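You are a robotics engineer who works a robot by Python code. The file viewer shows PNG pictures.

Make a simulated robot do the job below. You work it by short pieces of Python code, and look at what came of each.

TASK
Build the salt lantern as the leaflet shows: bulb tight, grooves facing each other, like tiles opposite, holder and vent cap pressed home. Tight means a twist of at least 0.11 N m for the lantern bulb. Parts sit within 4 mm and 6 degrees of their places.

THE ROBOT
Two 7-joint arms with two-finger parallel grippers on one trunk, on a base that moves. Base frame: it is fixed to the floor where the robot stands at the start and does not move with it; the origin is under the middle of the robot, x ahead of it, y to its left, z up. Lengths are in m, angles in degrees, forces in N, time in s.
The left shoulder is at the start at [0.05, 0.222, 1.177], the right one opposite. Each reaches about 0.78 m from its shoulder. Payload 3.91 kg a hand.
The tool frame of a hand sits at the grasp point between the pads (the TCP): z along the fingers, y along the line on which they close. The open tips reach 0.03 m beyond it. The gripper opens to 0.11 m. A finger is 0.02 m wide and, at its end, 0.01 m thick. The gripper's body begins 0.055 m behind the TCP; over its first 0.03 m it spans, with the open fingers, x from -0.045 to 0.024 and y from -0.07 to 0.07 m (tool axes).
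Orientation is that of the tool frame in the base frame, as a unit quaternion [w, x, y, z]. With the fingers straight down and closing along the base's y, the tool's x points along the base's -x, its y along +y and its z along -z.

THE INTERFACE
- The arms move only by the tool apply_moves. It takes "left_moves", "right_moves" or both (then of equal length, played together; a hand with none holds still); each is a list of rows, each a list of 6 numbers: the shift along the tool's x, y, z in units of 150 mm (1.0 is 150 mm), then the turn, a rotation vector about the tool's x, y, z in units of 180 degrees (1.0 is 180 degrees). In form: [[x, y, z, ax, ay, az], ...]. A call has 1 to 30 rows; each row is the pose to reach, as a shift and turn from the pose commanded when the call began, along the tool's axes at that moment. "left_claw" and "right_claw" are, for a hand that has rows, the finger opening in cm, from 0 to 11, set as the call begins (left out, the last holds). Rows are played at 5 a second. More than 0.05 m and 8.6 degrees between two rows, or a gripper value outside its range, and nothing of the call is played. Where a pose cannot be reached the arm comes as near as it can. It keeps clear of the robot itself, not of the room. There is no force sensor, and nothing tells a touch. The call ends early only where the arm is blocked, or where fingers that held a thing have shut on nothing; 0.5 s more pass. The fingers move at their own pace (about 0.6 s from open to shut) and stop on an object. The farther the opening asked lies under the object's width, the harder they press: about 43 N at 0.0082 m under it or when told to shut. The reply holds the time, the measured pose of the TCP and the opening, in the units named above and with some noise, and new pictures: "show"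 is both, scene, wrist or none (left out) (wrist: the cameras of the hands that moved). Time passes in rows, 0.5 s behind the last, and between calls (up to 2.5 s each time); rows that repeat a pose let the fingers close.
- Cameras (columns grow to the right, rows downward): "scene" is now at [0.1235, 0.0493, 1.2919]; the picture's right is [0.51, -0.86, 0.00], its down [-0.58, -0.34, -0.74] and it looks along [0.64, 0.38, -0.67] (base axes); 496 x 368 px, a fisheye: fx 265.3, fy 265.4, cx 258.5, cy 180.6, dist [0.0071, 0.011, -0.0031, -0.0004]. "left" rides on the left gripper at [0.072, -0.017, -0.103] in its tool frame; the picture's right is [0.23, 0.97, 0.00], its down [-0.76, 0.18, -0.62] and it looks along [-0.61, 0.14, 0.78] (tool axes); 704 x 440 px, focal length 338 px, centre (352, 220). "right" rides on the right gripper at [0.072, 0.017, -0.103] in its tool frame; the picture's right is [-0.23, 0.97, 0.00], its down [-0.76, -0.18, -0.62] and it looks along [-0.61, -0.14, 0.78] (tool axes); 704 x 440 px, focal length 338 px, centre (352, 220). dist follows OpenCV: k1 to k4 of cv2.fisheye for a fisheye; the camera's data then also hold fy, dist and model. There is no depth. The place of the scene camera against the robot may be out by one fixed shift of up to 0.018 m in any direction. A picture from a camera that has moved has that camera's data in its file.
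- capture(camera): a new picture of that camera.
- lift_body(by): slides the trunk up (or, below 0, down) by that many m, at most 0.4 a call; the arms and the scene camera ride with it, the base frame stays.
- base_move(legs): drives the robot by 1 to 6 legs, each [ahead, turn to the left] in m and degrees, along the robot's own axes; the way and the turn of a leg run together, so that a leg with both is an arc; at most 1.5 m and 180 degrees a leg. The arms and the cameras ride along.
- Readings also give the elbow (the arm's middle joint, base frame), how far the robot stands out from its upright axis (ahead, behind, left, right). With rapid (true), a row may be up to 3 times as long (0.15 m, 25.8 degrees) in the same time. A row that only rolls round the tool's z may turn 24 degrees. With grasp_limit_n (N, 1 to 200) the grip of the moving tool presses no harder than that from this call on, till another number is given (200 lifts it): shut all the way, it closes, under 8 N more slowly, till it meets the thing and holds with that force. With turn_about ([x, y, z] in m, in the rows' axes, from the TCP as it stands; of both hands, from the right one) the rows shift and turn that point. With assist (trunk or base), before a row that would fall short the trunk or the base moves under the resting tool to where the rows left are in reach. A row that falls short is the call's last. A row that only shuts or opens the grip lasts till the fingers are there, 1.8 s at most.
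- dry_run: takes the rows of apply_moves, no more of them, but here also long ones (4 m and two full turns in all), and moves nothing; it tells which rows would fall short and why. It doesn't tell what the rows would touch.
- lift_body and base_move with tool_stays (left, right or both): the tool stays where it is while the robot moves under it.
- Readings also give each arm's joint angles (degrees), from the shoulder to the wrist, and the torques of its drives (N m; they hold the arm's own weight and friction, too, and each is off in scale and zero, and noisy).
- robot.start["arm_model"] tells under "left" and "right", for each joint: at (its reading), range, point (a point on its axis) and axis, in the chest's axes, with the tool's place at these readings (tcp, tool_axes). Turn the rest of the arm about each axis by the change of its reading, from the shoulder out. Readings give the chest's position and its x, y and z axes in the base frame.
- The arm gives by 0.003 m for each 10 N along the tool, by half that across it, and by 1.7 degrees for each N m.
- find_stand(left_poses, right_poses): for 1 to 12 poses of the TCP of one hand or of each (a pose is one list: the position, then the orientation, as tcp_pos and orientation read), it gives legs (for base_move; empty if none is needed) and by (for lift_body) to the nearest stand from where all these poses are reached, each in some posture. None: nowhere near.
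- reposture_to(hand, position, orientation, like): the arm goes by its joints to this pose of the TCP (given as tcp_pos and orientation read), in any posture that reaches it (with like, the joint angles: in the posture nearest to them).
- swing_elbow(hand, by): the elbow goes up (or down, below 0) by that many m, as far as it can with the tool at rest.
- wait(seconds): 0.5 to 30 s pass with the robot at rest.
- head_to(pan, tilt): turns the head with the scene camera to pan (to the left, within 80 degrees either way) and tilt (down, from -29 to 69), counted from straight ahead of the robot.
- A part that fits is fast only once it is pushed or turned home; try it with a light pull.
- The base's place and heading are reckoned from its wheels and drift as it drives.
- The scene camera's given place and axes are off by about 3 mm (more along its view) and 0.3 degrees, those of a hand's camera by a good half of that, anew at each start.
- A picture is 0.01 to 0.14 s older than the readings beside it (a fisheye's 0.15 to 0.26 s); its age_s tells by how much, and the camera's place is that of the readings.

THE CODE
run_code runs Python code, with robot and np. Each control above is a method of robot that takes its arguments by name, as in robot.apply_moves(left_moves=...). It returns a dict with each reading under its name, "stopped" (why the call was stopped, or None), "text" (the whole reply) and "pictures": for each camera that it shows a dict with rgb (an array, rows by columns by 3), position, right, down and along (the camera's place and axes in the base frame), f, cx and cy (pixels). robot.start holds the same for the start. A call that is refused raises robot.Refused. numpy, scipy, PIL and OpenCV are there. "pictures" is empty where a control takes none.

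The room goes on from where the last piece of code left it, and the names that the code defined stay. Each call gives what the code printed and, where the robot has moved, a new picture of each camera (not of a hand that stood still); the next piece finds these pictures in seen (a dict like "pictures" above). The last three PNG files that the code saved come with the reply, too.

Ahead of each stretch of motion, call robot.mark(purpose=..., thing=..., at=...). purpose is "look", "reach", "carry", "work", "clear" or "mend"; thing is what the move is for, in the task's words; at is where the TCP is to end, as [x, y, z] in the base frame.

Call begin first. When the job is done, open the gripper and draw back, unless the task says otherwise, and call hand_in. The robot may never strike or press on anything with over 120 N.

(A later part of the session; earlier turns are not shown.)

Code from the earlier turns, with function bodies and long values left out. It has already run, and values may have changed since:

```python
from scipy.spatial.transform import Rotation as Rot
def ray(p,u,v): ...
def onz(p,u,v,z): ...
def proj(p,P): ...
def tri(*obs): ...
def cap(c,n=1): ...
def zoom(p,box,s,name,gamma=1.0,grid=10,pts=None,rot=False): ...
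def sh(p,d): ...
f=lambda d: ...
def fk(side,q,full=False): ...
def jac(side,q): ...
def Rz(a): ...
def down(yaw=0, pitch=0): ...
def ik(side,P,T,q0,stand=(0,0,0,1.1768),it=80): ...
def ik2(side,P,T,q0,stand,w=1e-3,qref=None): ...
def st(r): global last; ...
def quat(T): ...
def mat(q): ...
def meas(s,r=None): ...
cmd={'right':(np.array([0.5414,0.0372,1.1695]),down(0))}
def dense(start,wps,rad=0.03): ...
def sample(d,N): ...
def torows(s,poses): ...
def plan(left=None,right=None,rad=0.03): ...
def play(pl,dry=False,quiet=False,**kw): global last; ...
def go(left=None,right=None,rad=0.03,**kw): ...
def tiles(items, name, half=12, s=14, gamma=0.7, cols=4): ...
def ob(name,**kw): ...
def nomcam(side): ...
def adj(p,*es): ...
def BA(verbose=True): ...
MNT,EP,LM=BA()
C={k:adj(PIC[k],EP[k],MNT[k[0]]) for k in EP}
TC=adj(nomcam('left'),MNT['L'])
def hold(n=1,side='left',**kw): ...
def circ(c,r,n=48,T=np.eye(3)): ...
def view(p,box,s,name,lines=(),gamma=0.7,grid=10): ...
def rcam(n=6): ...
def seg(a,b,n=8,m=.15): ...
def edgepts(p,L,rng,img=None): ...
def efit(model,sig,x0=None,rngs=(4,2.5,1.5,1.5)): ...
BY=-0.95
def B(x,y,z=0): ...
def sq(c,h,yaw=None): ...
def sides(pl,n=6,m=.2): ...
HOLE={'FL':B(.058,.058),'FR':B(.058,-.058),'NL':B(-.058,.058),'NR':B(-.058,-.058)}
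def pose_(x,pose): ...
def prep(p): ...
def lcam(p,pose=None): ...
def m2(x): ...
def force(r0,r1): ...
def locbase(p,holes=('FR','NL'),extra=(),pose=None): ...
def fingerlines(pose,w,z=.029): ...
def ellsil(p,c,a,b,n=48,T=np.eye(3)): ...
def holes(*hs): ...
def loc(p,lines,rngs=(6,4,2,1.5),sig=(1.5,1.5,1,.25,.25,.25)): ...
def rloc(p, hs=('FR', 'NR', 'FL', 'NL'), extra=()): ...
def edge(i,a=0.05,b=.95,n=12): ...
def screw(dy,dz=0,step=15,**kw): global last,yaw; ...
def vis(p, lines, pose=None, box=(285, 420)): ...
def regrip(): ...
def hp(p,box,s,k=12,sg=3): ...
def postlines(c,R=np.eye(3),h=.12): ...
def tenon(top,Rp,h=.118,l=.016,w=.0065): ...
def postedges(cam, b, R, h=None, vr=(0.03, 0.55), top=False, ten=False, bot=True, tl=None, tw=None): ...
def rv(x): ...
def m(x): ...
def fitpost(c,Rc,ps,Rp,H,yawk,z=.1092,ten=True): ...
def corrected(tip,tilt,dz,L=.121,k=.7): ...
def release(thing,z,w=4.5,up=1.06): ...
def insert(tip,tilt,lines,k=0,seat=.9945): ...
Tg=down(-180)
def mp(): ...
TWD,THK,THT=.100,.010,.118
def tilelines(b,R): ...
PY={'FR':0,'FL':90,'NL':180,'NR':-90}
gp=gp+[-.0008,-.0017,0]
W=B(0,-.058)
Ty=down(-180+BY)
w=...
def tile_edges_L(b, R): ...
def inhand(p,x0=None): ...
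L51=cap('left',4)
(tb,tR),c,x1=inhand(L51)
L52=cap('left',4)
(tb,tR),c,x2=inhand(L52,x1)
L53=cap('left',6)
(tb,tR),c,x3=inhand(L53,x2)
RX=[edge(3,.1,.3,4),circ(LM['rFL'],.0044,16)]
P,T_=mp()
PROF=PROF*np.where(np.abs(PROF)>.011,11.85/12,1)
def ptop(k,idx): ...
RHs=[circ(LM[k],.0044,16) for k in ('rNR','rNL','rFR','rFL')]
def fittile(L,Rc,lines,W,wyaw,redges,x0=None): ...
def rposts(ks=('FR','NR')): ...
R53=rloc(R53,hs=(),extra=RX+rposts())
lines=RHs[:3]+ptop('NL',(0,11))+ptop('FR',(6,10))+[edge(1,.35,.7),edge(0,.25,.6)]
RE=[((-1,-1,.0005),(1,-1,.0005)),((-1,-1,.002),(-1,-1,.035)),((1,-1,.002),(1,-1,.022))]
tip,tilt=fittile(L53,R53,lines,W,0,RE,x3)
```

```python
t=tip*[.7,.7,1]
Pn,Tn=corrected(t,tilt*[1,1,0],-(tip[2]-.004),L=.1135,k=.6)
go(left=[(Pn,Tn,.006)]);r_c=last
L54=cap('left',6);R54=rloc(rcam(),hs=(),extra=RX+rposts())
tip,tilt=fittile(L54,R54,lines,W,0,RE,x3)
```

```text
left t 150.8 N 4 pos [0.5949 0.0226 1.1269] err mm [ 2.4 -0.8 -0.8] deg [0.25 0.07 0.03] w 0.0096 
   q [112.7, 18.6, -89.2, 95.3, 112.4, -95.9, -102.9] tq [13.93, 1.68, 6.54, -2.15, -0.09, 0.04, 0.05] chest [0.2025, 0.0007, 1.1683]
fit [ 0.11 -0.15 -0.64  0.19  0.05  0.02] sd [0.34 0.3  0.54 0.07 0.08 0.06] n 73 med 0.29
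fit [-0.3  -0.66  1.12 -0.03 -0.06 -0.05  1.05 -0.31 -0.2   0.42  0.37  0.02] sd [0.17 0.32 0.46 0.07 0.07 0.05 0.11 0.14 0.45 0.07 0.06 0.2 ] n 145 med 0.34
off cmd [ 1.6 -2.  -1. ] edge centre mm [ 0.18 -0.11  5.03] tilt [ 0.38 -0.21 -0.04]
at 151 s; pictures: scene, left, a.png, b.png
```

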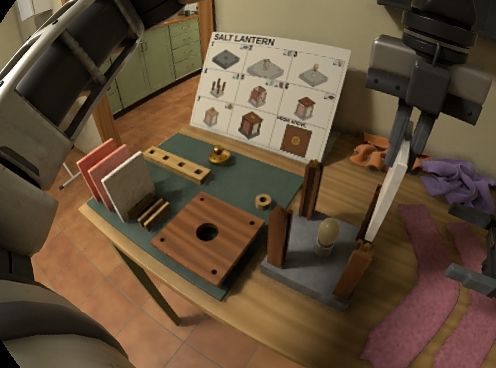

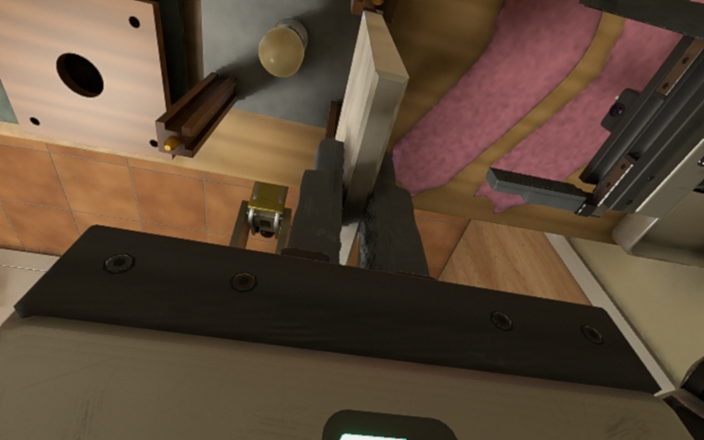

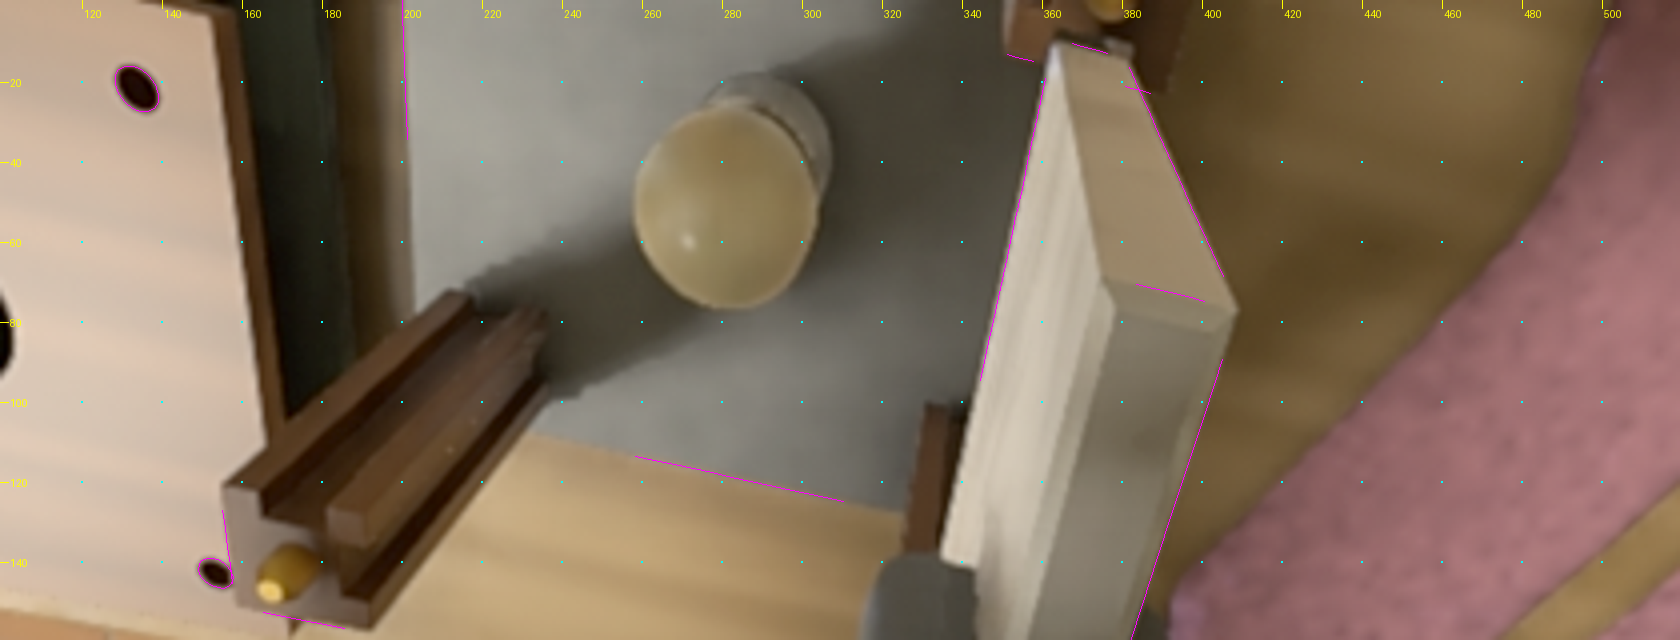

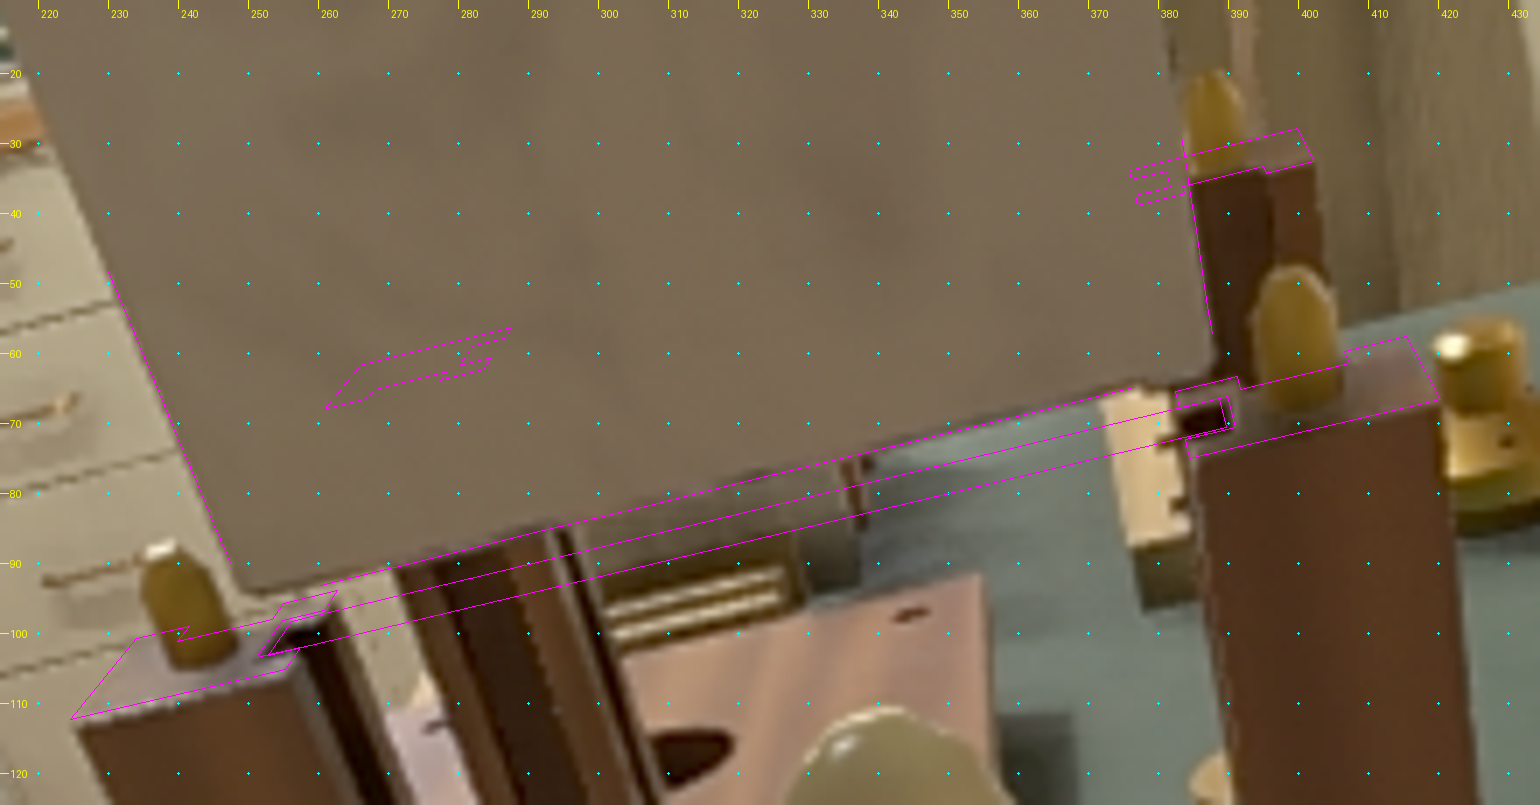

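```python
def step_to(P,T,v):
    go(left=[(P,T,v)],quiet=True);F=force(r_c,last);e=(meas('left')[0]-cmd['left'][0])*1000
    print('pos',meas('left')[0],'err',e.round(1),'F',F,'tq',last['left_joint torques']);return e,F
P,T_=cmd['left']
e,F=step_to(P-[0,0,.011],T_,.004)
L55=cap('left',4);R55=rloc(rcam(),hs=(),extra=RX+rposts())
RE2=[((-.85,-1,.0005),(.85,-1,.0005)),((-1,-1,.025),(-1,-1,.05)),((1,-1,.01),(1,-1,.025))]
tip,tilt=fittile(L55,R55,lines,W,0,RE2,x3)
```

```text
pos [0.5941 0.023  1.1175] err [ 1.6 -0.4  0.8] F [-0.6 -0.7 -0.4] tq [13.83, 1.17, 6.5, -1.96, -0.1, -0.02, 0.01]
fit [ 0.23 -0.59 -0.13  0.17  0.04  0.04] sd [0.35 0.3  0.52 0.07 0.08 0.06] n 72 med 0.28
fit [-0.15 -0.78 -0.06  0.01 -0.16 -0.01  1.03 -0.32 -0.19  0.44  0.37 -0.04] sd [0.16 0.28 0.39 0.06 0.07 0.05 0.12 0.14 0.39 0.07 0.06 0.2 ] n 141 med 0.32
off cmd [ 1.  -1.8 -0.6] edge centre mm [-0.29  0.04 -5.57] tilt [ 0.34 -0.31  0.07]
at 152 s; pictures: scene, left, a.png, b.png
```

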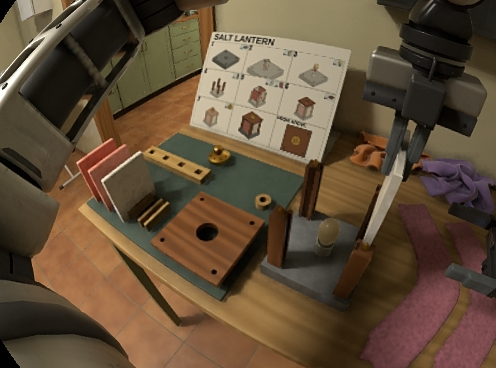

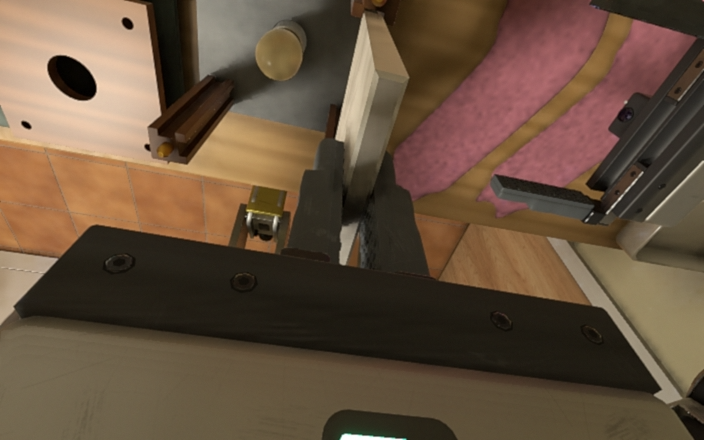

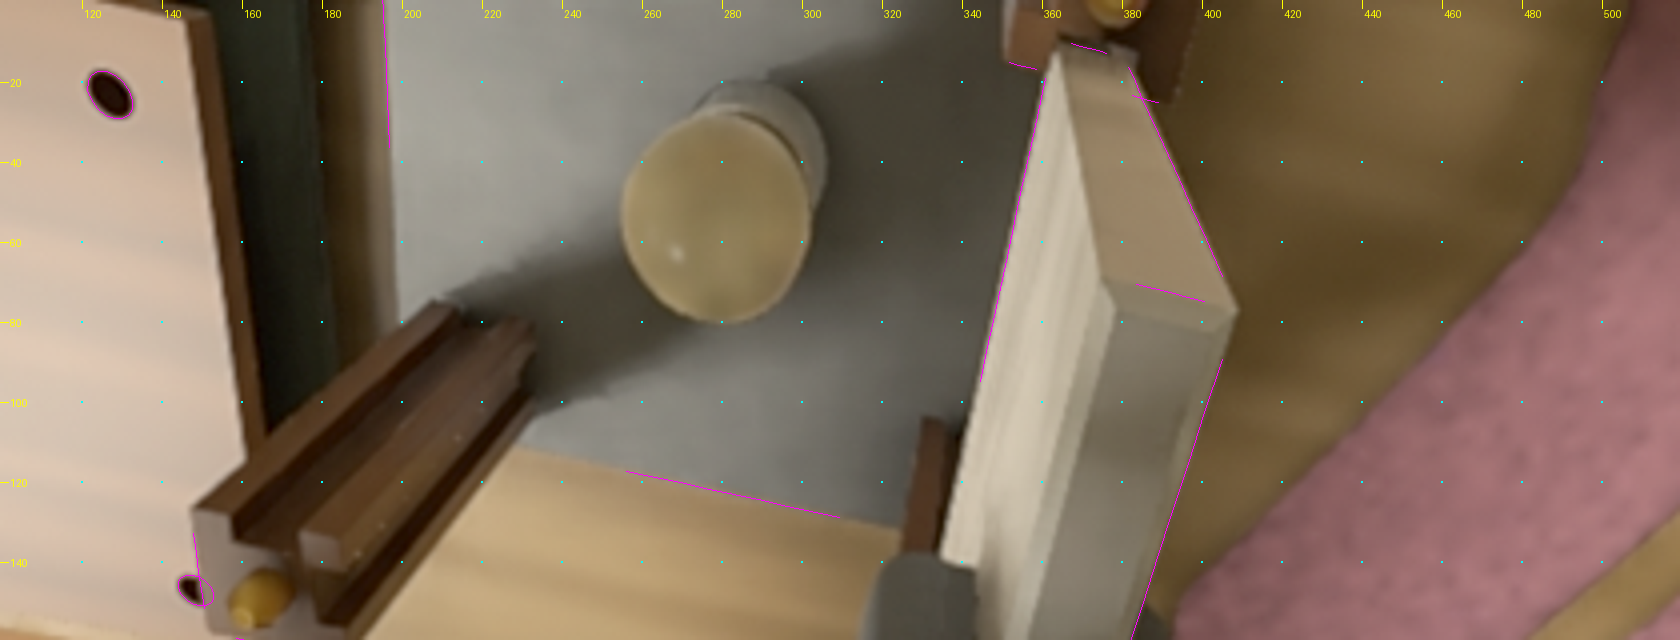

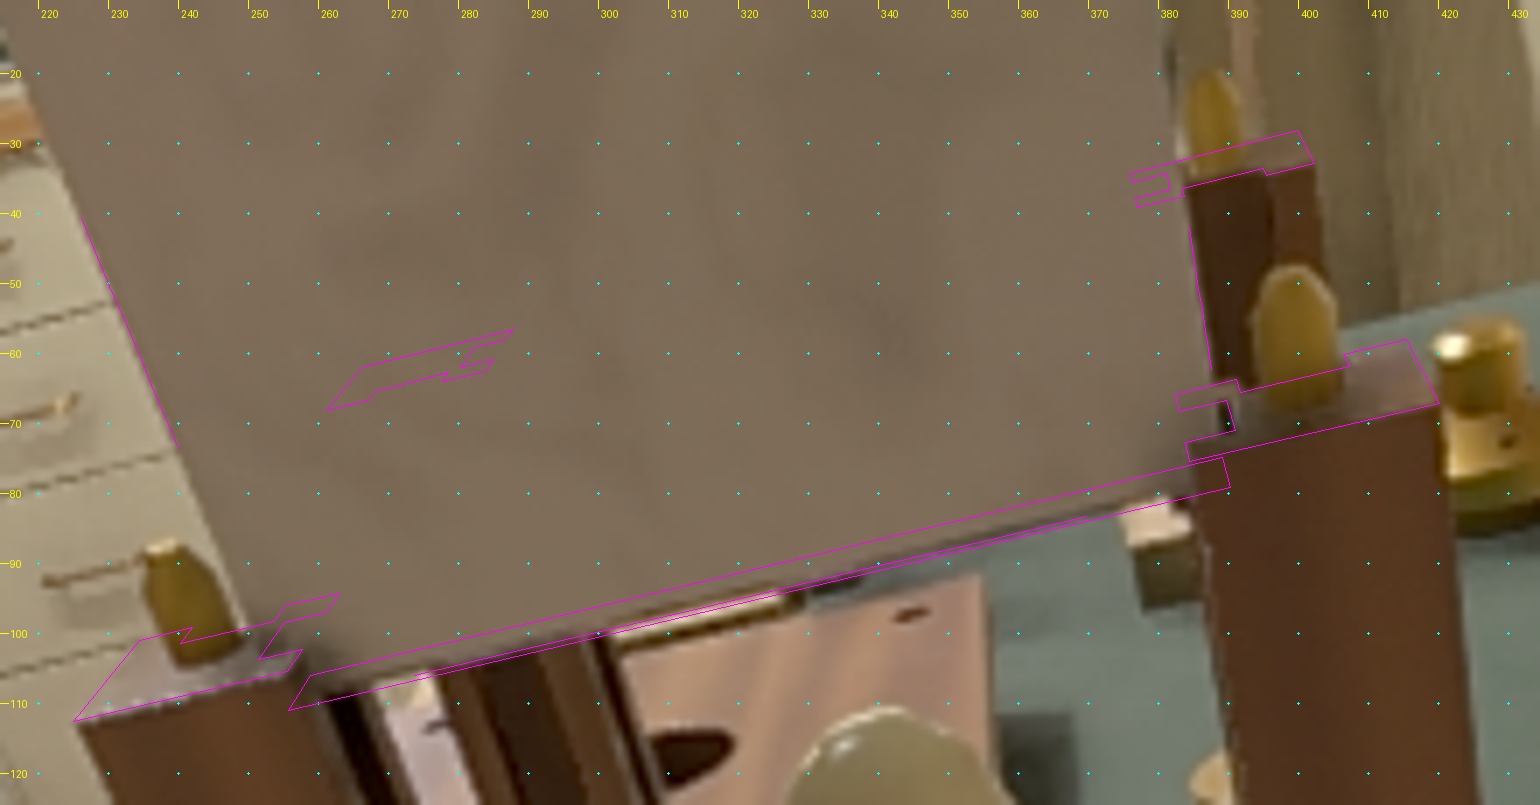

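```python
def slide(tip,dxy):
    P,T=cmd['left'];zs=P[2]-(.12+tip[2])
    e,F=step_to(np.array([P[0]+dxy[0]*.5,P[1]+dxy[1]*.5,zs+.06]),T,.014)
    assert e[2]<3 and np.linalg.norm(F)<8
    Pe=np.array([P[0]+dxy[0],P[1]+dxy[1],zs-.002])
    go(left=[(Pe+[0,0,.008],T,.014),(Pe,T,.004)],rad=.001);print('F',force(r_c,last),'seat z',zs)
    return zs
zs=slide(tip,[.0008,-.0003])
L56=cap('left',4);R56=rloc(rcam(),hs=(),extra=[edge(3,.1,.3,4)]+rposts())
view(R56,(215,40,445,260),5,'b.png',tilelines(W,Rz(BY)))
```

```text
pos [0.5929 0.023  1.0618] err [-0.  -0.2 -0.5] F [-2.   0.6  0.7] tq [14.15, 1.47, 6.52, -1.39, -0.03, -0.04, 0.05]
left t 155.0 N 7 pos [0.5951 0.0236 1.0027] err mm [1.8 0.5 2.4] deg [0.13 0.07 0.15] w 0.0096 
   q [101.6, 19.6, -98.6, 102.5, 100.0, -83.0, -99.4] tq [11.72, -0.24, 4.93, -0.18, 0.05, 0.27, 0.16] chest [0.2022, 0.0008, 1.1684]
F [-4.  -2.1 -5.6] seat z 1.0022707325290794
fit [-0.53 -0.01  0.51  0.01 -0.   -0.02] sd [0.46 0.39 0.53 0.09 0.08 0.09] n 50 med 0.2
at 155 s; pictures: scene, right, left, b.png
```

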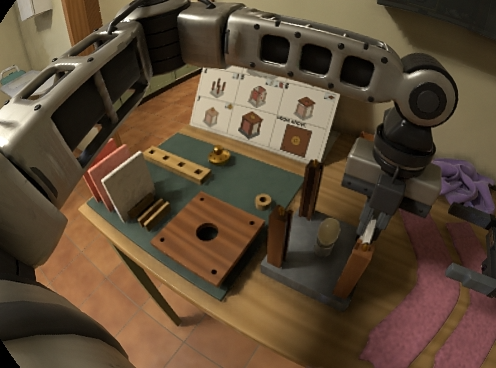

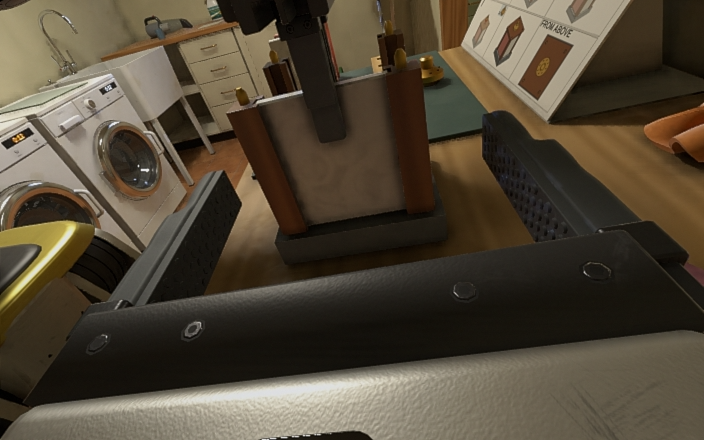

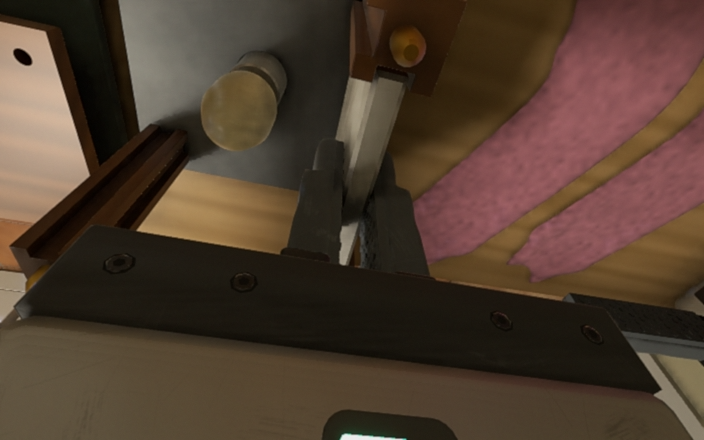

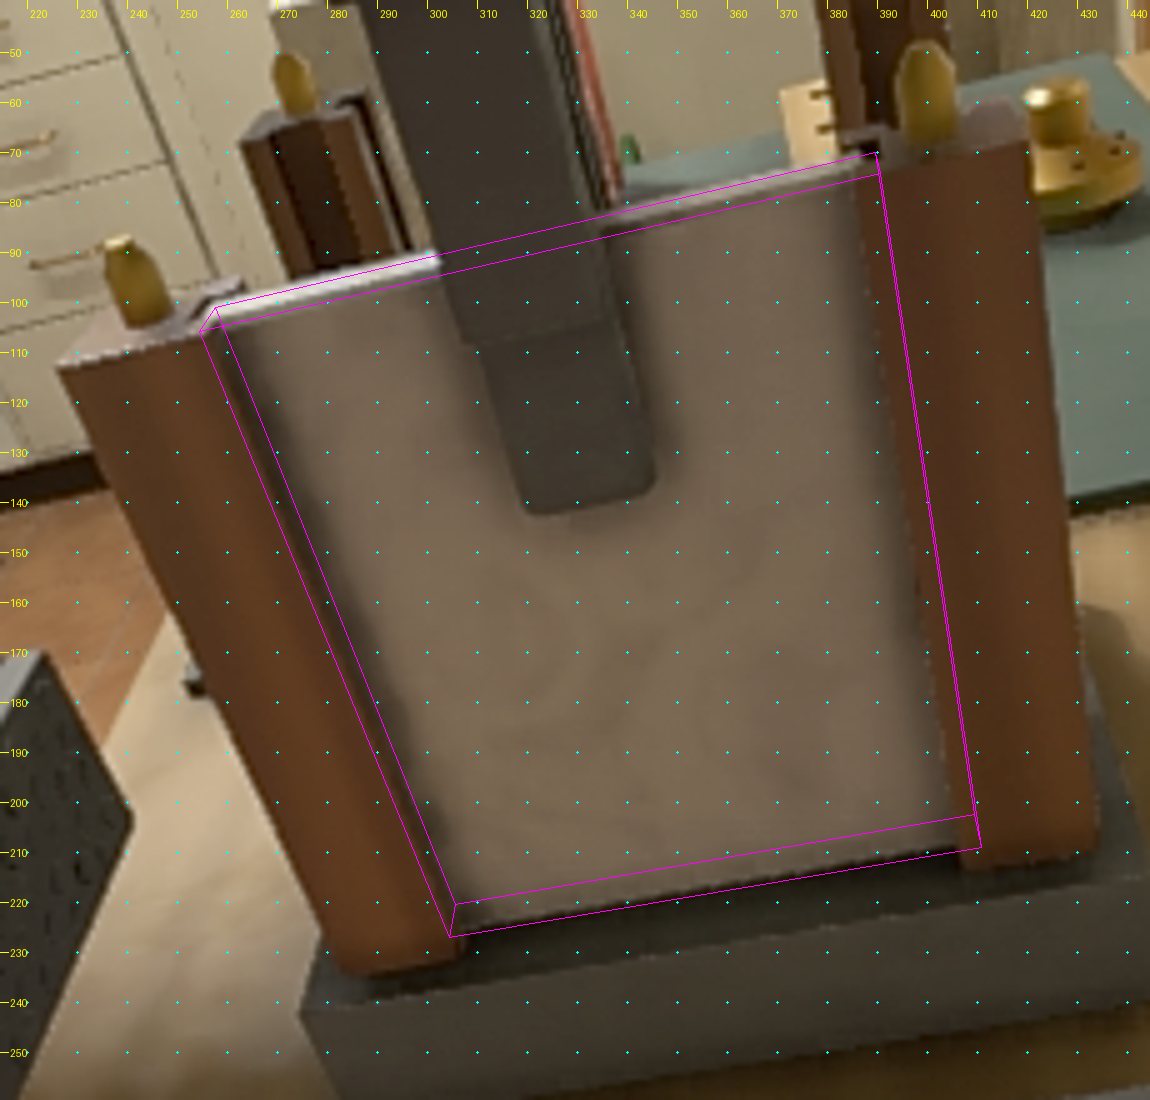

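```python
P,T_=cmd['left']
robot.mark(purpose='clear',thing='first white tile',at=[P[0],P[1],1.075])
hold(1,left_claw=3.4,quiet=True);assert last['left_grip_width']>.028
gp=np.array([.5079,.4542,.980]);Tg=down(-180)
robot.mark(purpose='reach',thing='second white tile',at=gp.tolist())
w=[([P[0],P[1],1.078],T_,.03),([.53,.25,1.078],Tg),([gp[0],gp[1],1.05],Tg),(gp,Tg,.02)]
pl=plan(left=w,rad=.018);d=robot.dry_run(left_moves=torows('left',pl['left']))['text'];print(d)
assert d.startswith('every')
play(pl)
L57=cap('left',4);(tb,tR),c,x1=inhand(L57)
view(c,(300,0,460,270),4,'a.png',tile_edges_L(tb,tR))
```

```text
every row is in reach
left t 159.5 N 17 pos [0.5075 0.4533 0.9812] err mm [-0.4 -0.9  1.2] deg [-0.11  0.23  0.23] w 0.0339 
   q [103.2, 98.6, -101.5, 115.5, 89.1, -92.4, -162.8] tq [4.4, -2.37, 5.87, 0.13, -0.09, 0.11, 0.05] chest [0.2023, 0.0007, 1.1685]
fit [ 0.71 -1.75 -0.17  0.53  0.36  0.55] sd [0.13 0.22 0.72 0.09 0.07 0.28] n 38 med 0.2
at 159 s; pictures: scene, right, left, a.png
```

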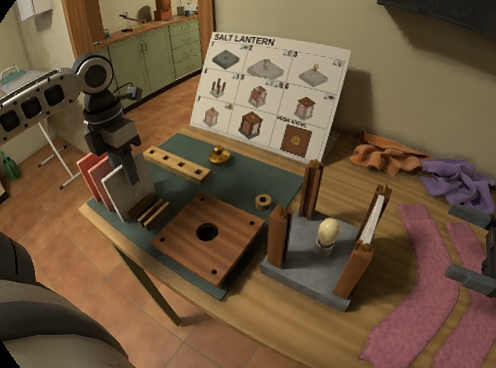

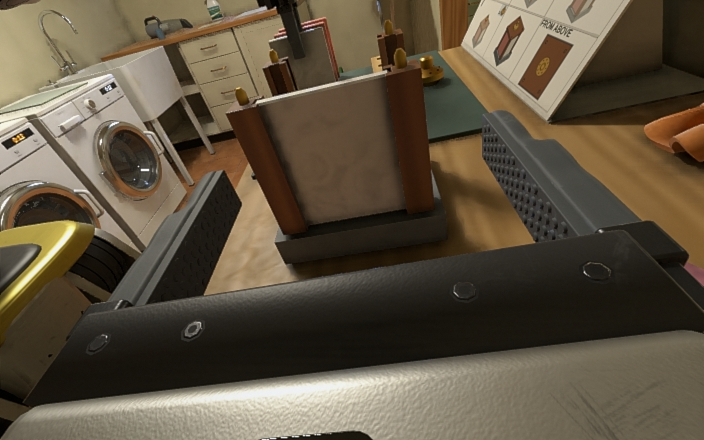

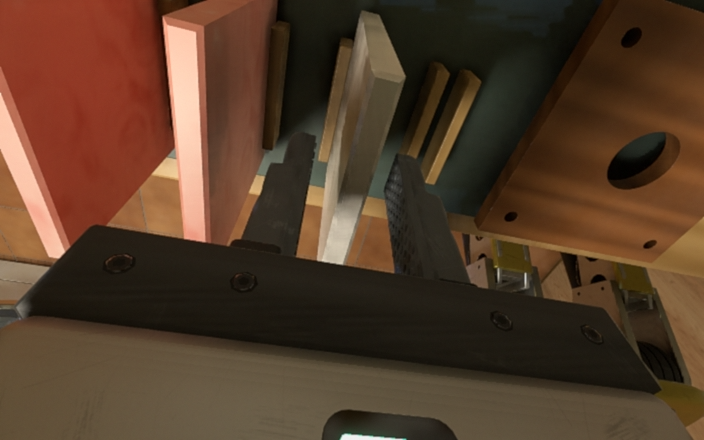

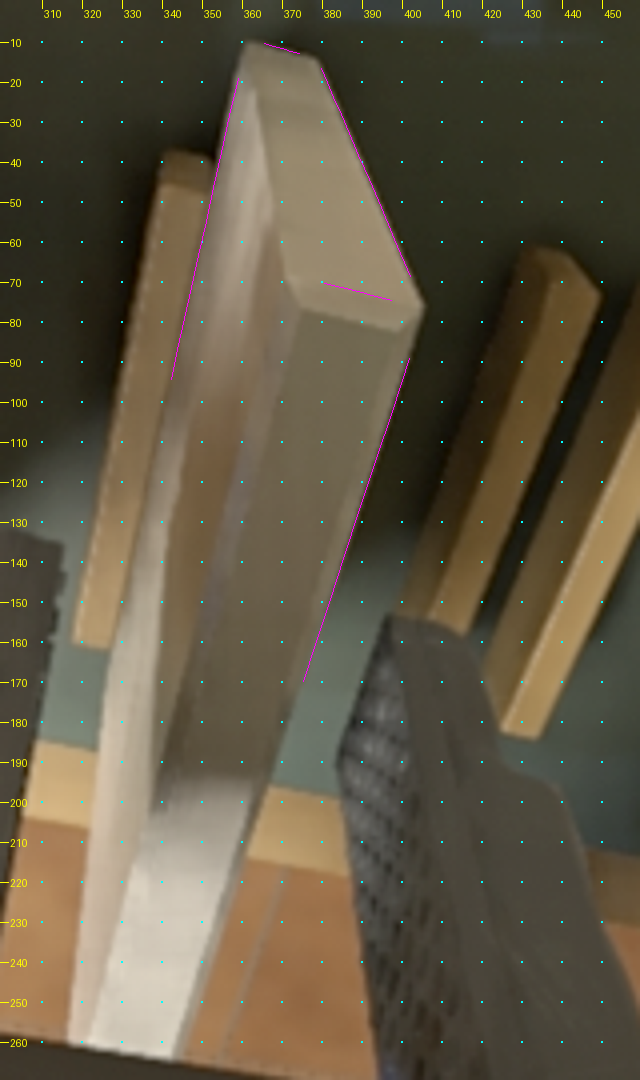

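```python
def griptile(gp,Tg):
    play({'left':[(gp,Tg)]*3},left_claw=0,grasp_limit_n=32,quiet=True)
    if last['left_grip_width']>.0105: hold(1,left_claw=0,quiet=True)
    assert .007<last['left_grip_width']<.0105
gp=gp+[0,.0007,0];griptile(gp,Tg)
W=B(0,.058);Ty=down(-180+BY)
robot.mark(purpose='carry',thing='second white tile',at=[W[0],W[1],1.003])
w=[(gp+[0,0,.012],Tg,.008),(gp+[0,0,.06],Tg,.025),([.575,.25,1.158],Tg,.04),([W[0]-.001,W[1]+.001,1.158],Ty,.03),([W[0]-.001,W[1]+.001,1.131],Ty,.01)]
go(left=w,rad=.03);r_c=last
L58=cap('left',6);(tb,tR),c,x3=inhand(L58,x2)
RX2=[edge(3,.1,.3,4)]+rposts()
R58=rloc(rcam(),hs=(),extra=RX2)
lines=RHs+ptop('NR',(0,11))+[edge(1,.3,.6)]
RE=[((-.9,-1,.0005),(.9,-1,.0005)),((-1,-1,.004),(-1,-1,.035)),((1,-1,.002),(1,-1,.018))]
tip,tilt=fittile(L58,R58,lines,W,0,RE,x3)
```

```text
left t 165.0 N 17 pos [0.5957 0.1377 1.1303] err mm [ 1.  -1.  -0.7] deg [0.35 0.34 0.15] w 0.0096 
   q [114.2, 39.0, -90.5, 105.5, 112.5, -99.2, -112.5] tq [12.88, 0.18, 6.12, -2.07, -0.09, 0.08, 0.02] chest [0.2024, 0.0009, 1.1679]
fit [ 0.95 -0.38 -0.21  0.39  0.34  0.25] sd [0.13 0.15 0.74 0.08 0.07 0.22] n 38 med 0.19
fit [-0.33  0.3   0.28 -0.   -0.01 -0.01] sd [0.44 0.4  0.51 0.09 0.08 0.09] n 48 med 0.25
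fit [-1.11 -0.95 -0.27  0.14 -0.2  -0.06  1.01 -0.39 -0.59  0.31  0.25  0.21] sd [0.26 0.57 0.34 0.11 0.09 0.08 0.11 0.14 0.4  0.06 0.06 0.21] n 136 med 0.38
off cmd [-0.5 -2.5 -2.3] edge centre mm [-1.75 -0.2   7.42] tilt [ 0.79 -0.11 -0.12]
at 165 s; pictures: scene, right, left, a.png, b.png
```

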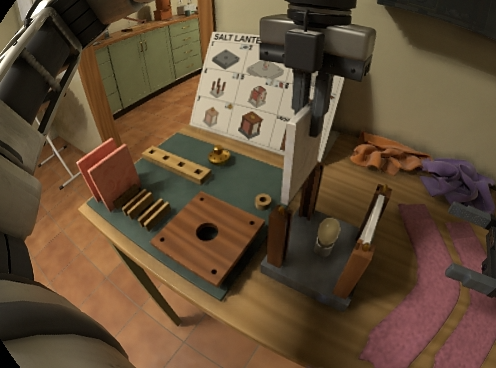

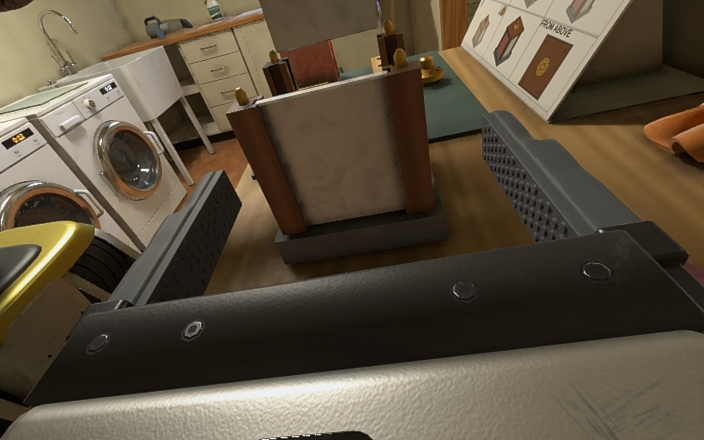

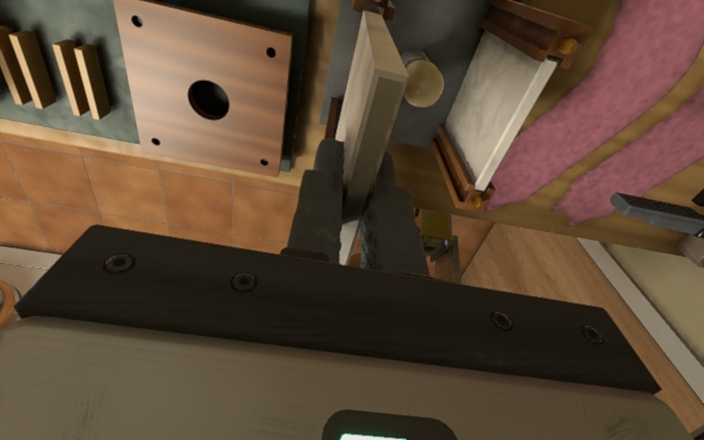

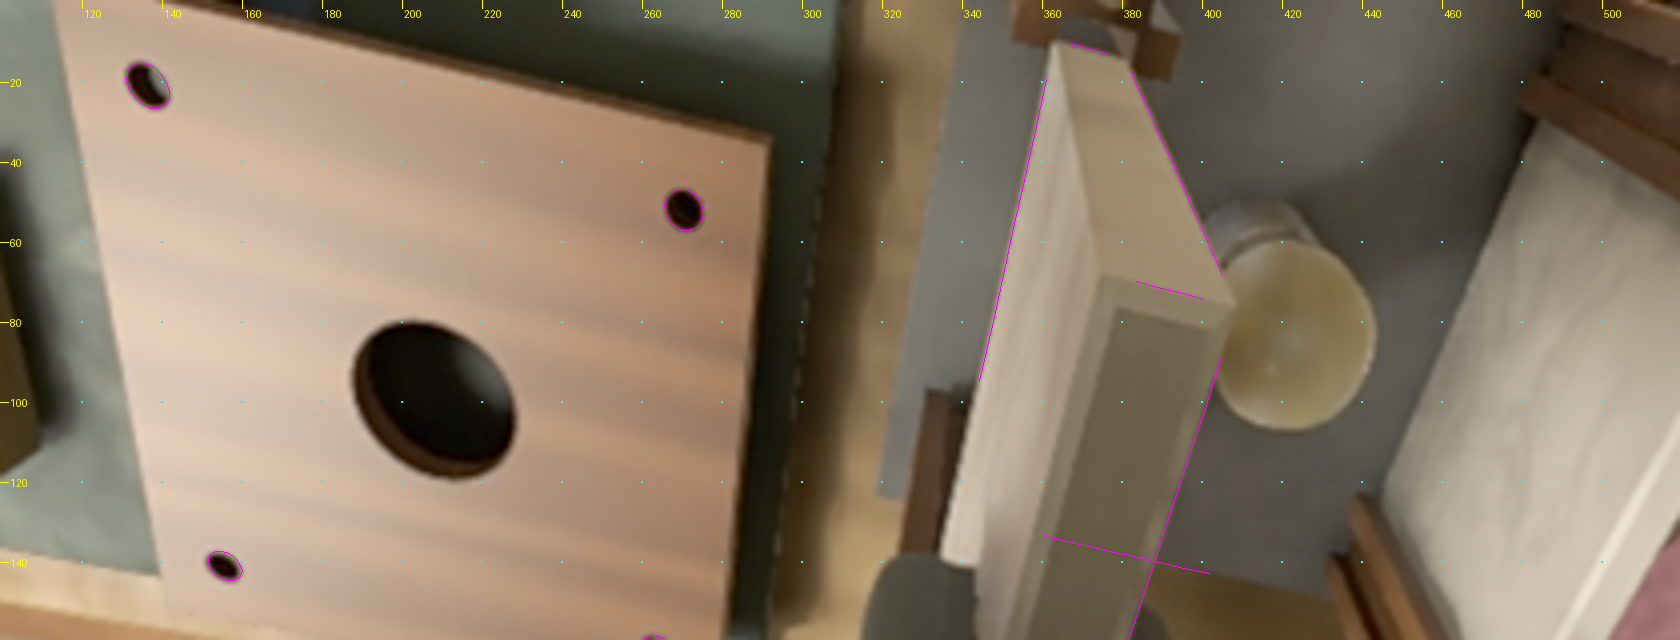

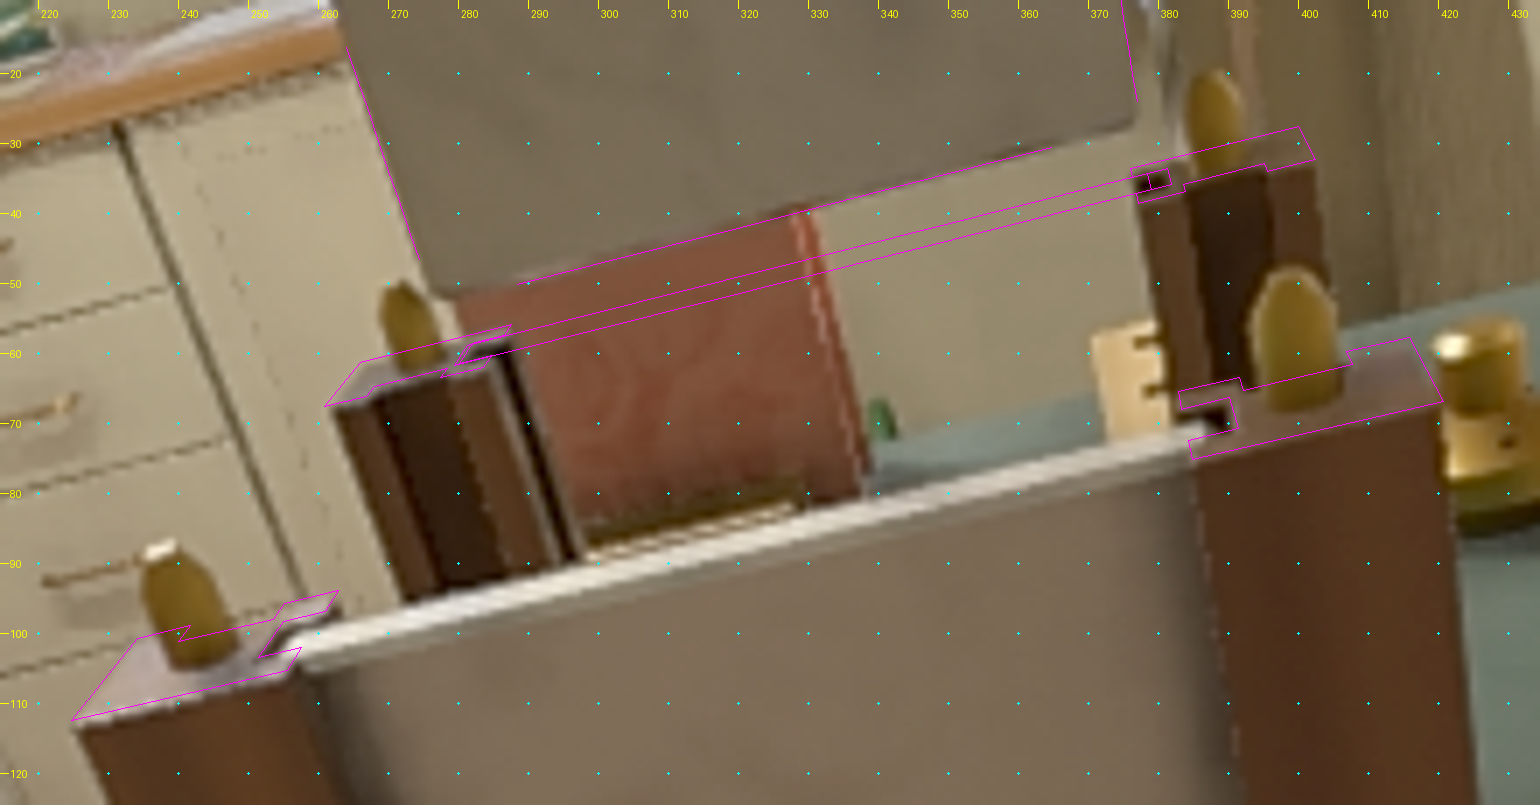

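```python
lines=RHs+ptop('NR',(0,11))+ptop('FL',(0,1,5,6))
tip,tilt=fittile(L58,R58,lines,W,0,RE,x3)
Pn,Tn=corrected(tip*[.8,.8,1],tilt*[1,1,0],-(tip[2]-.003),L=.1135,k=.6)
go(left=[(Pn,Tn,.003)]);r_c=last
L59=cap('left',6);R59=rloc(rcam(),hs=(),extra=RX2)
tip,tilt=fittile(L59,R59,lines,W,0,RE,x3)
tiles([(L54,372,20,'first tile'),(L59,372,20,'now')],'c.png',half=28,s=12,cols=2,gamma=.5)
```

```text
fit [-0.95  0.45  0.05 -0.11 -0.26  0.13  0.86 -0.33 -0.06  0.34  0.25  0.19] sd [0.22 0.26 0.33 0.07 0.1  0.07 0.1  0.15 0.37 0.07 0.06 0.22] n 147 med 0.38
off cmd [-0.3 -1.1 -1.9] edge centre mm [-1.61  0.67  7.22] tilt [ 0.58 -0.17  0.08]
left t 165.6 N 2 pos [0.5982 0.1392 1.1261] err mm [ 2.   0.4 -0.7] deg [0.23 0.02 0.15] w 0.0096 
   q [113.7, 39.5, -90.5, 105.8, 111.9, -98.6, -112.8] tq [12.91, 0.03, 6.33, -2.36, -0.07, 0.04, -0.01] chest [0.2025, 0.0007, 1.1679]
fit [-0.34  0.25  0.26  0.   -0.03 -0.01] sd [0.44 0.39 0.51 0.09 0.08 0.09] n 49 med 0.21
fit [-1.64  0.52  1.15 -0.2  -0.26  0.13  0.97 -0.32 -0.03  0.35  0.29  0.15] sd [0.23 0.25 0.32 0.07 0.1  0.07 0.11 0.15 0.44 0.07 0.06 0.22] n 150 med 0.49
off cmd [ 0.   0.3 -0.8] edge centre mm [0.77 1.13 4.08] tilt [ 0.04 -0.44  0.13]
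at 166 s; pictures: scene, right, left, a.png, b.png, c.png
```

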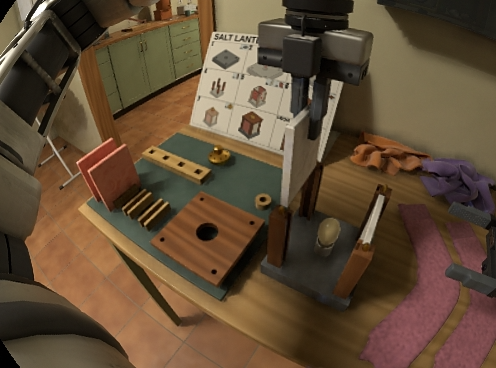

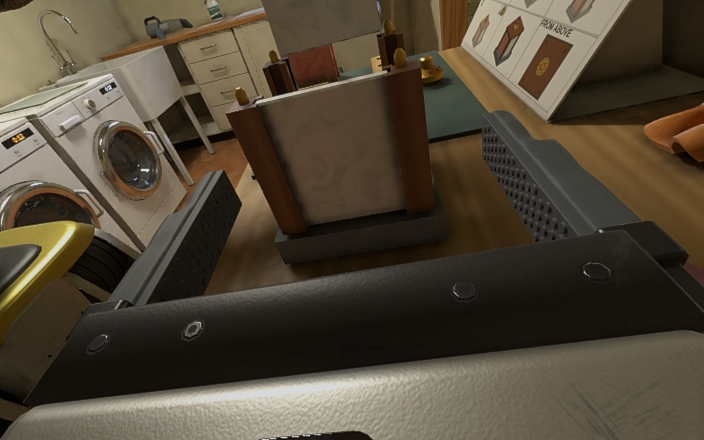

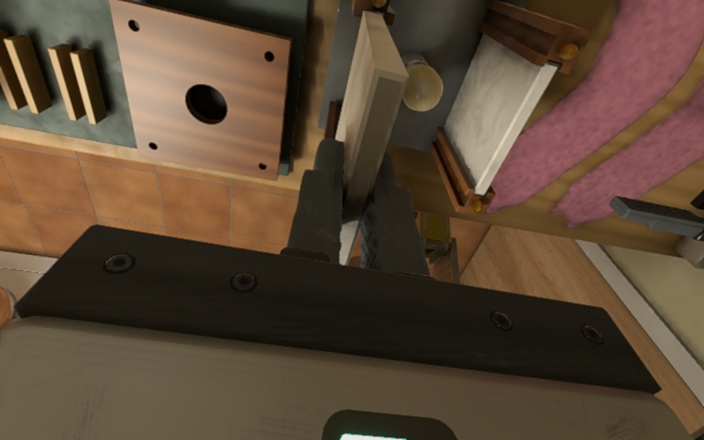

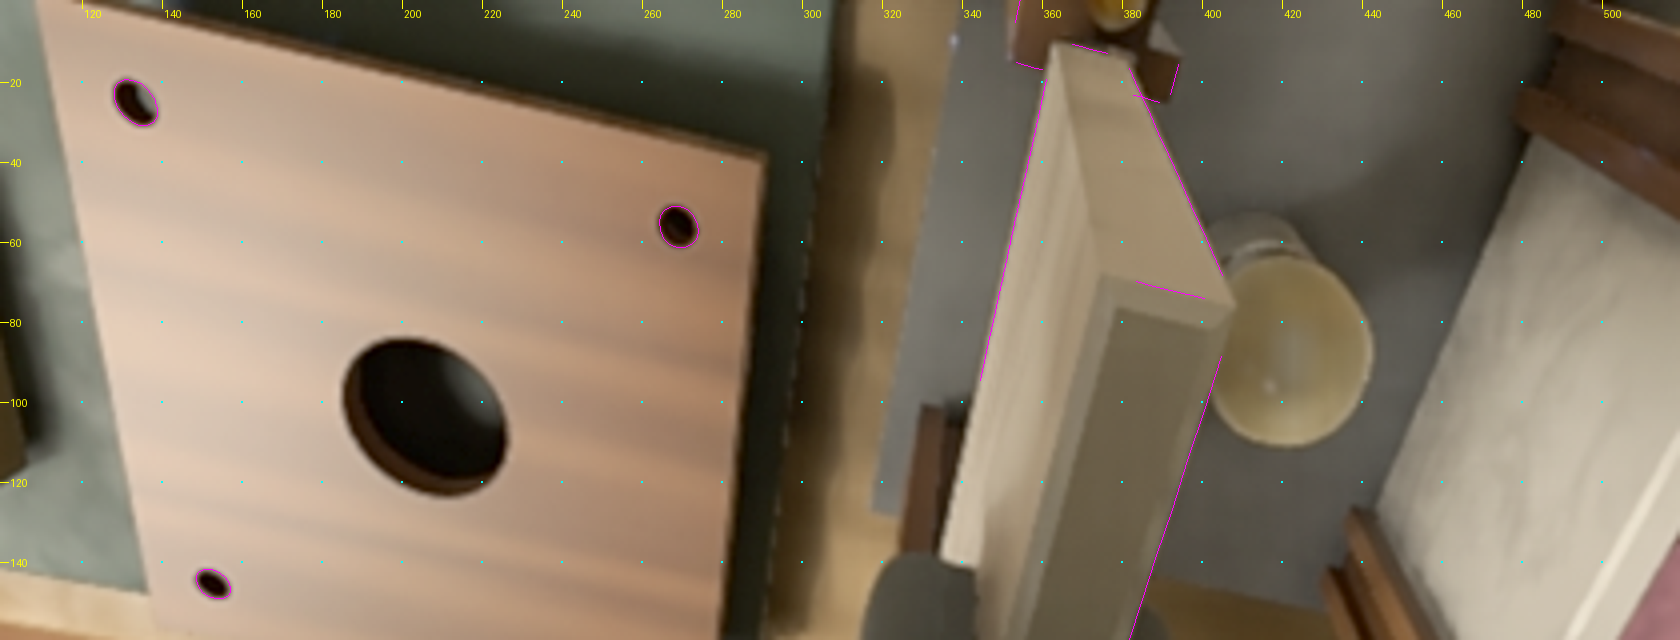

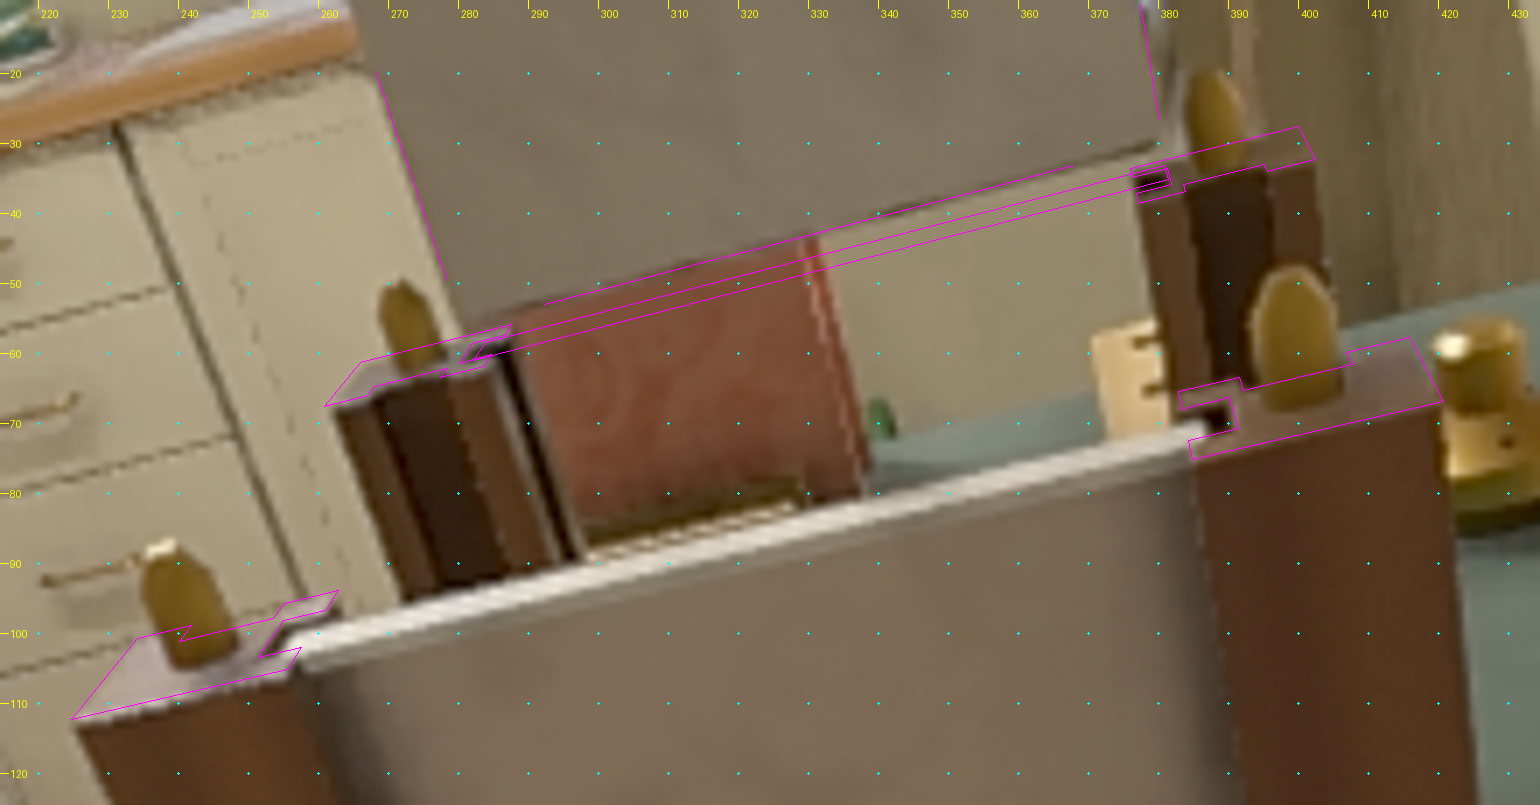

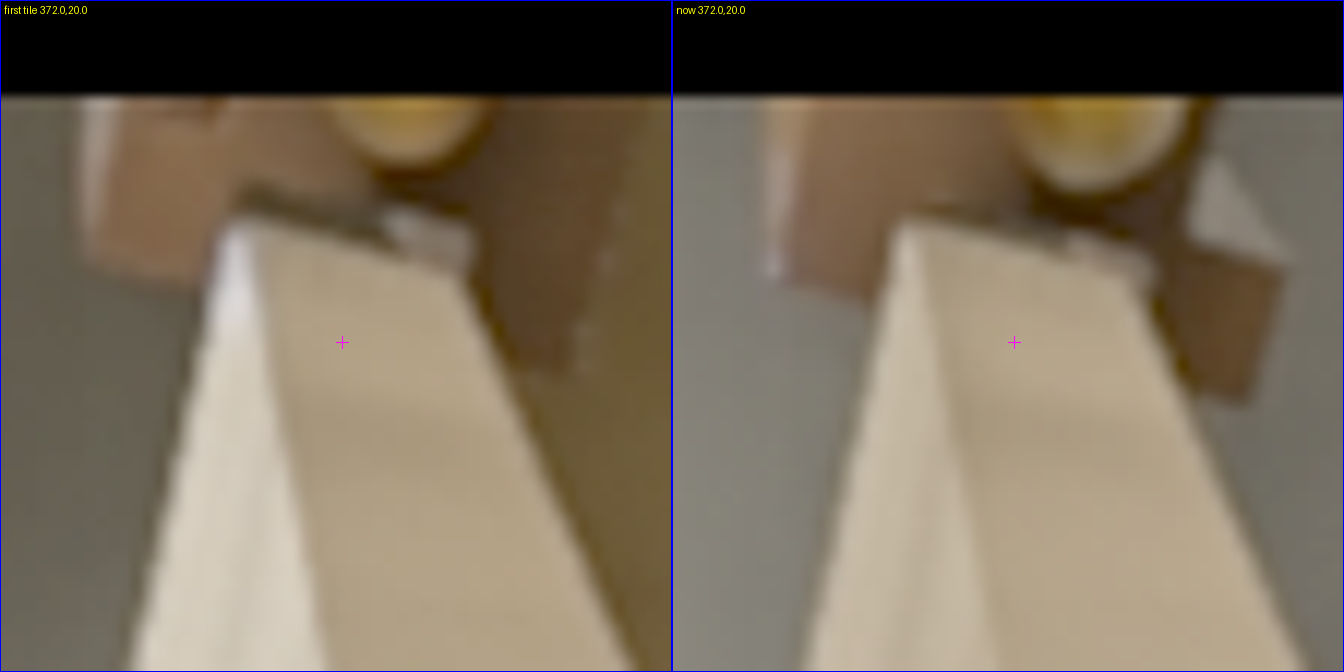

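```python
def enter(tip):
    P,T=cmd['left'];P1=P-[tip[0],tip[1],0]
    play({'left':[(P1-[0,0,d],T) for d in (.0005,tip[2]-.001,tip[2]+.002,tip[2]+.006)]},quiet=True)
    F=force(r_c,last);e=(meas('left')[0]-cmd['left'][0])*1000;e0=(np.array(r_c['left_tcp_pos'])-P)*1000
    print('enter err',e.round(1),'before',e0.round(1),'F',F)
    return e[2]<2.2 and F[2]>-4.5
ok=enter([.0006,.0007,tip[2]])
if ok:
    zs=slide([0,0,-.006],[0,.0002])
L60=cap('left',4);R60=rloc(rcam(),hs=(),extra=RX2)
view(R60,(215,10,435,125),7,'b.png',tilelines(W,Rz(BY))[1:2])
```

```text
enter err [ 1.1 -0.  -0.6] before [ 2.   0.4 -0.7] F [-1.1 -0.3  0.1]
pos [0.5962 0.1383 1.0621] err [ 0.6  0.1 -0.6] F [-2.5  0.5  1.3] tq [13.16, 0.15, 6.48, -1.44, -0.05, 0.0, 0.03]
left t 169.8 N 7 pos [0.5977 0.1383 1.0039] err mm [ 2.1 -0.   3.2] deg [0.23 0.02 0.15] w 0.0096 
   q [101.6, 41.3, -99.1, 113.2, 97.6, -85.1, -109.9] tq [10.7, -0.95, 5.14, 0.01, 0.15, 0.18, 0.12] chest [0.2021, -0.0008, 1.1689]
F [-5.1 -2.  -3.9] seat z 1.0026998431755976
fit [-0.27  0.04  0.37  0.01 -0.   -0.01] sd [0.44 0.39 0.52 0.09 0.08 0.09] n 50 med 0.2
at 170 s; pictures: scene, right, left, b.png
```

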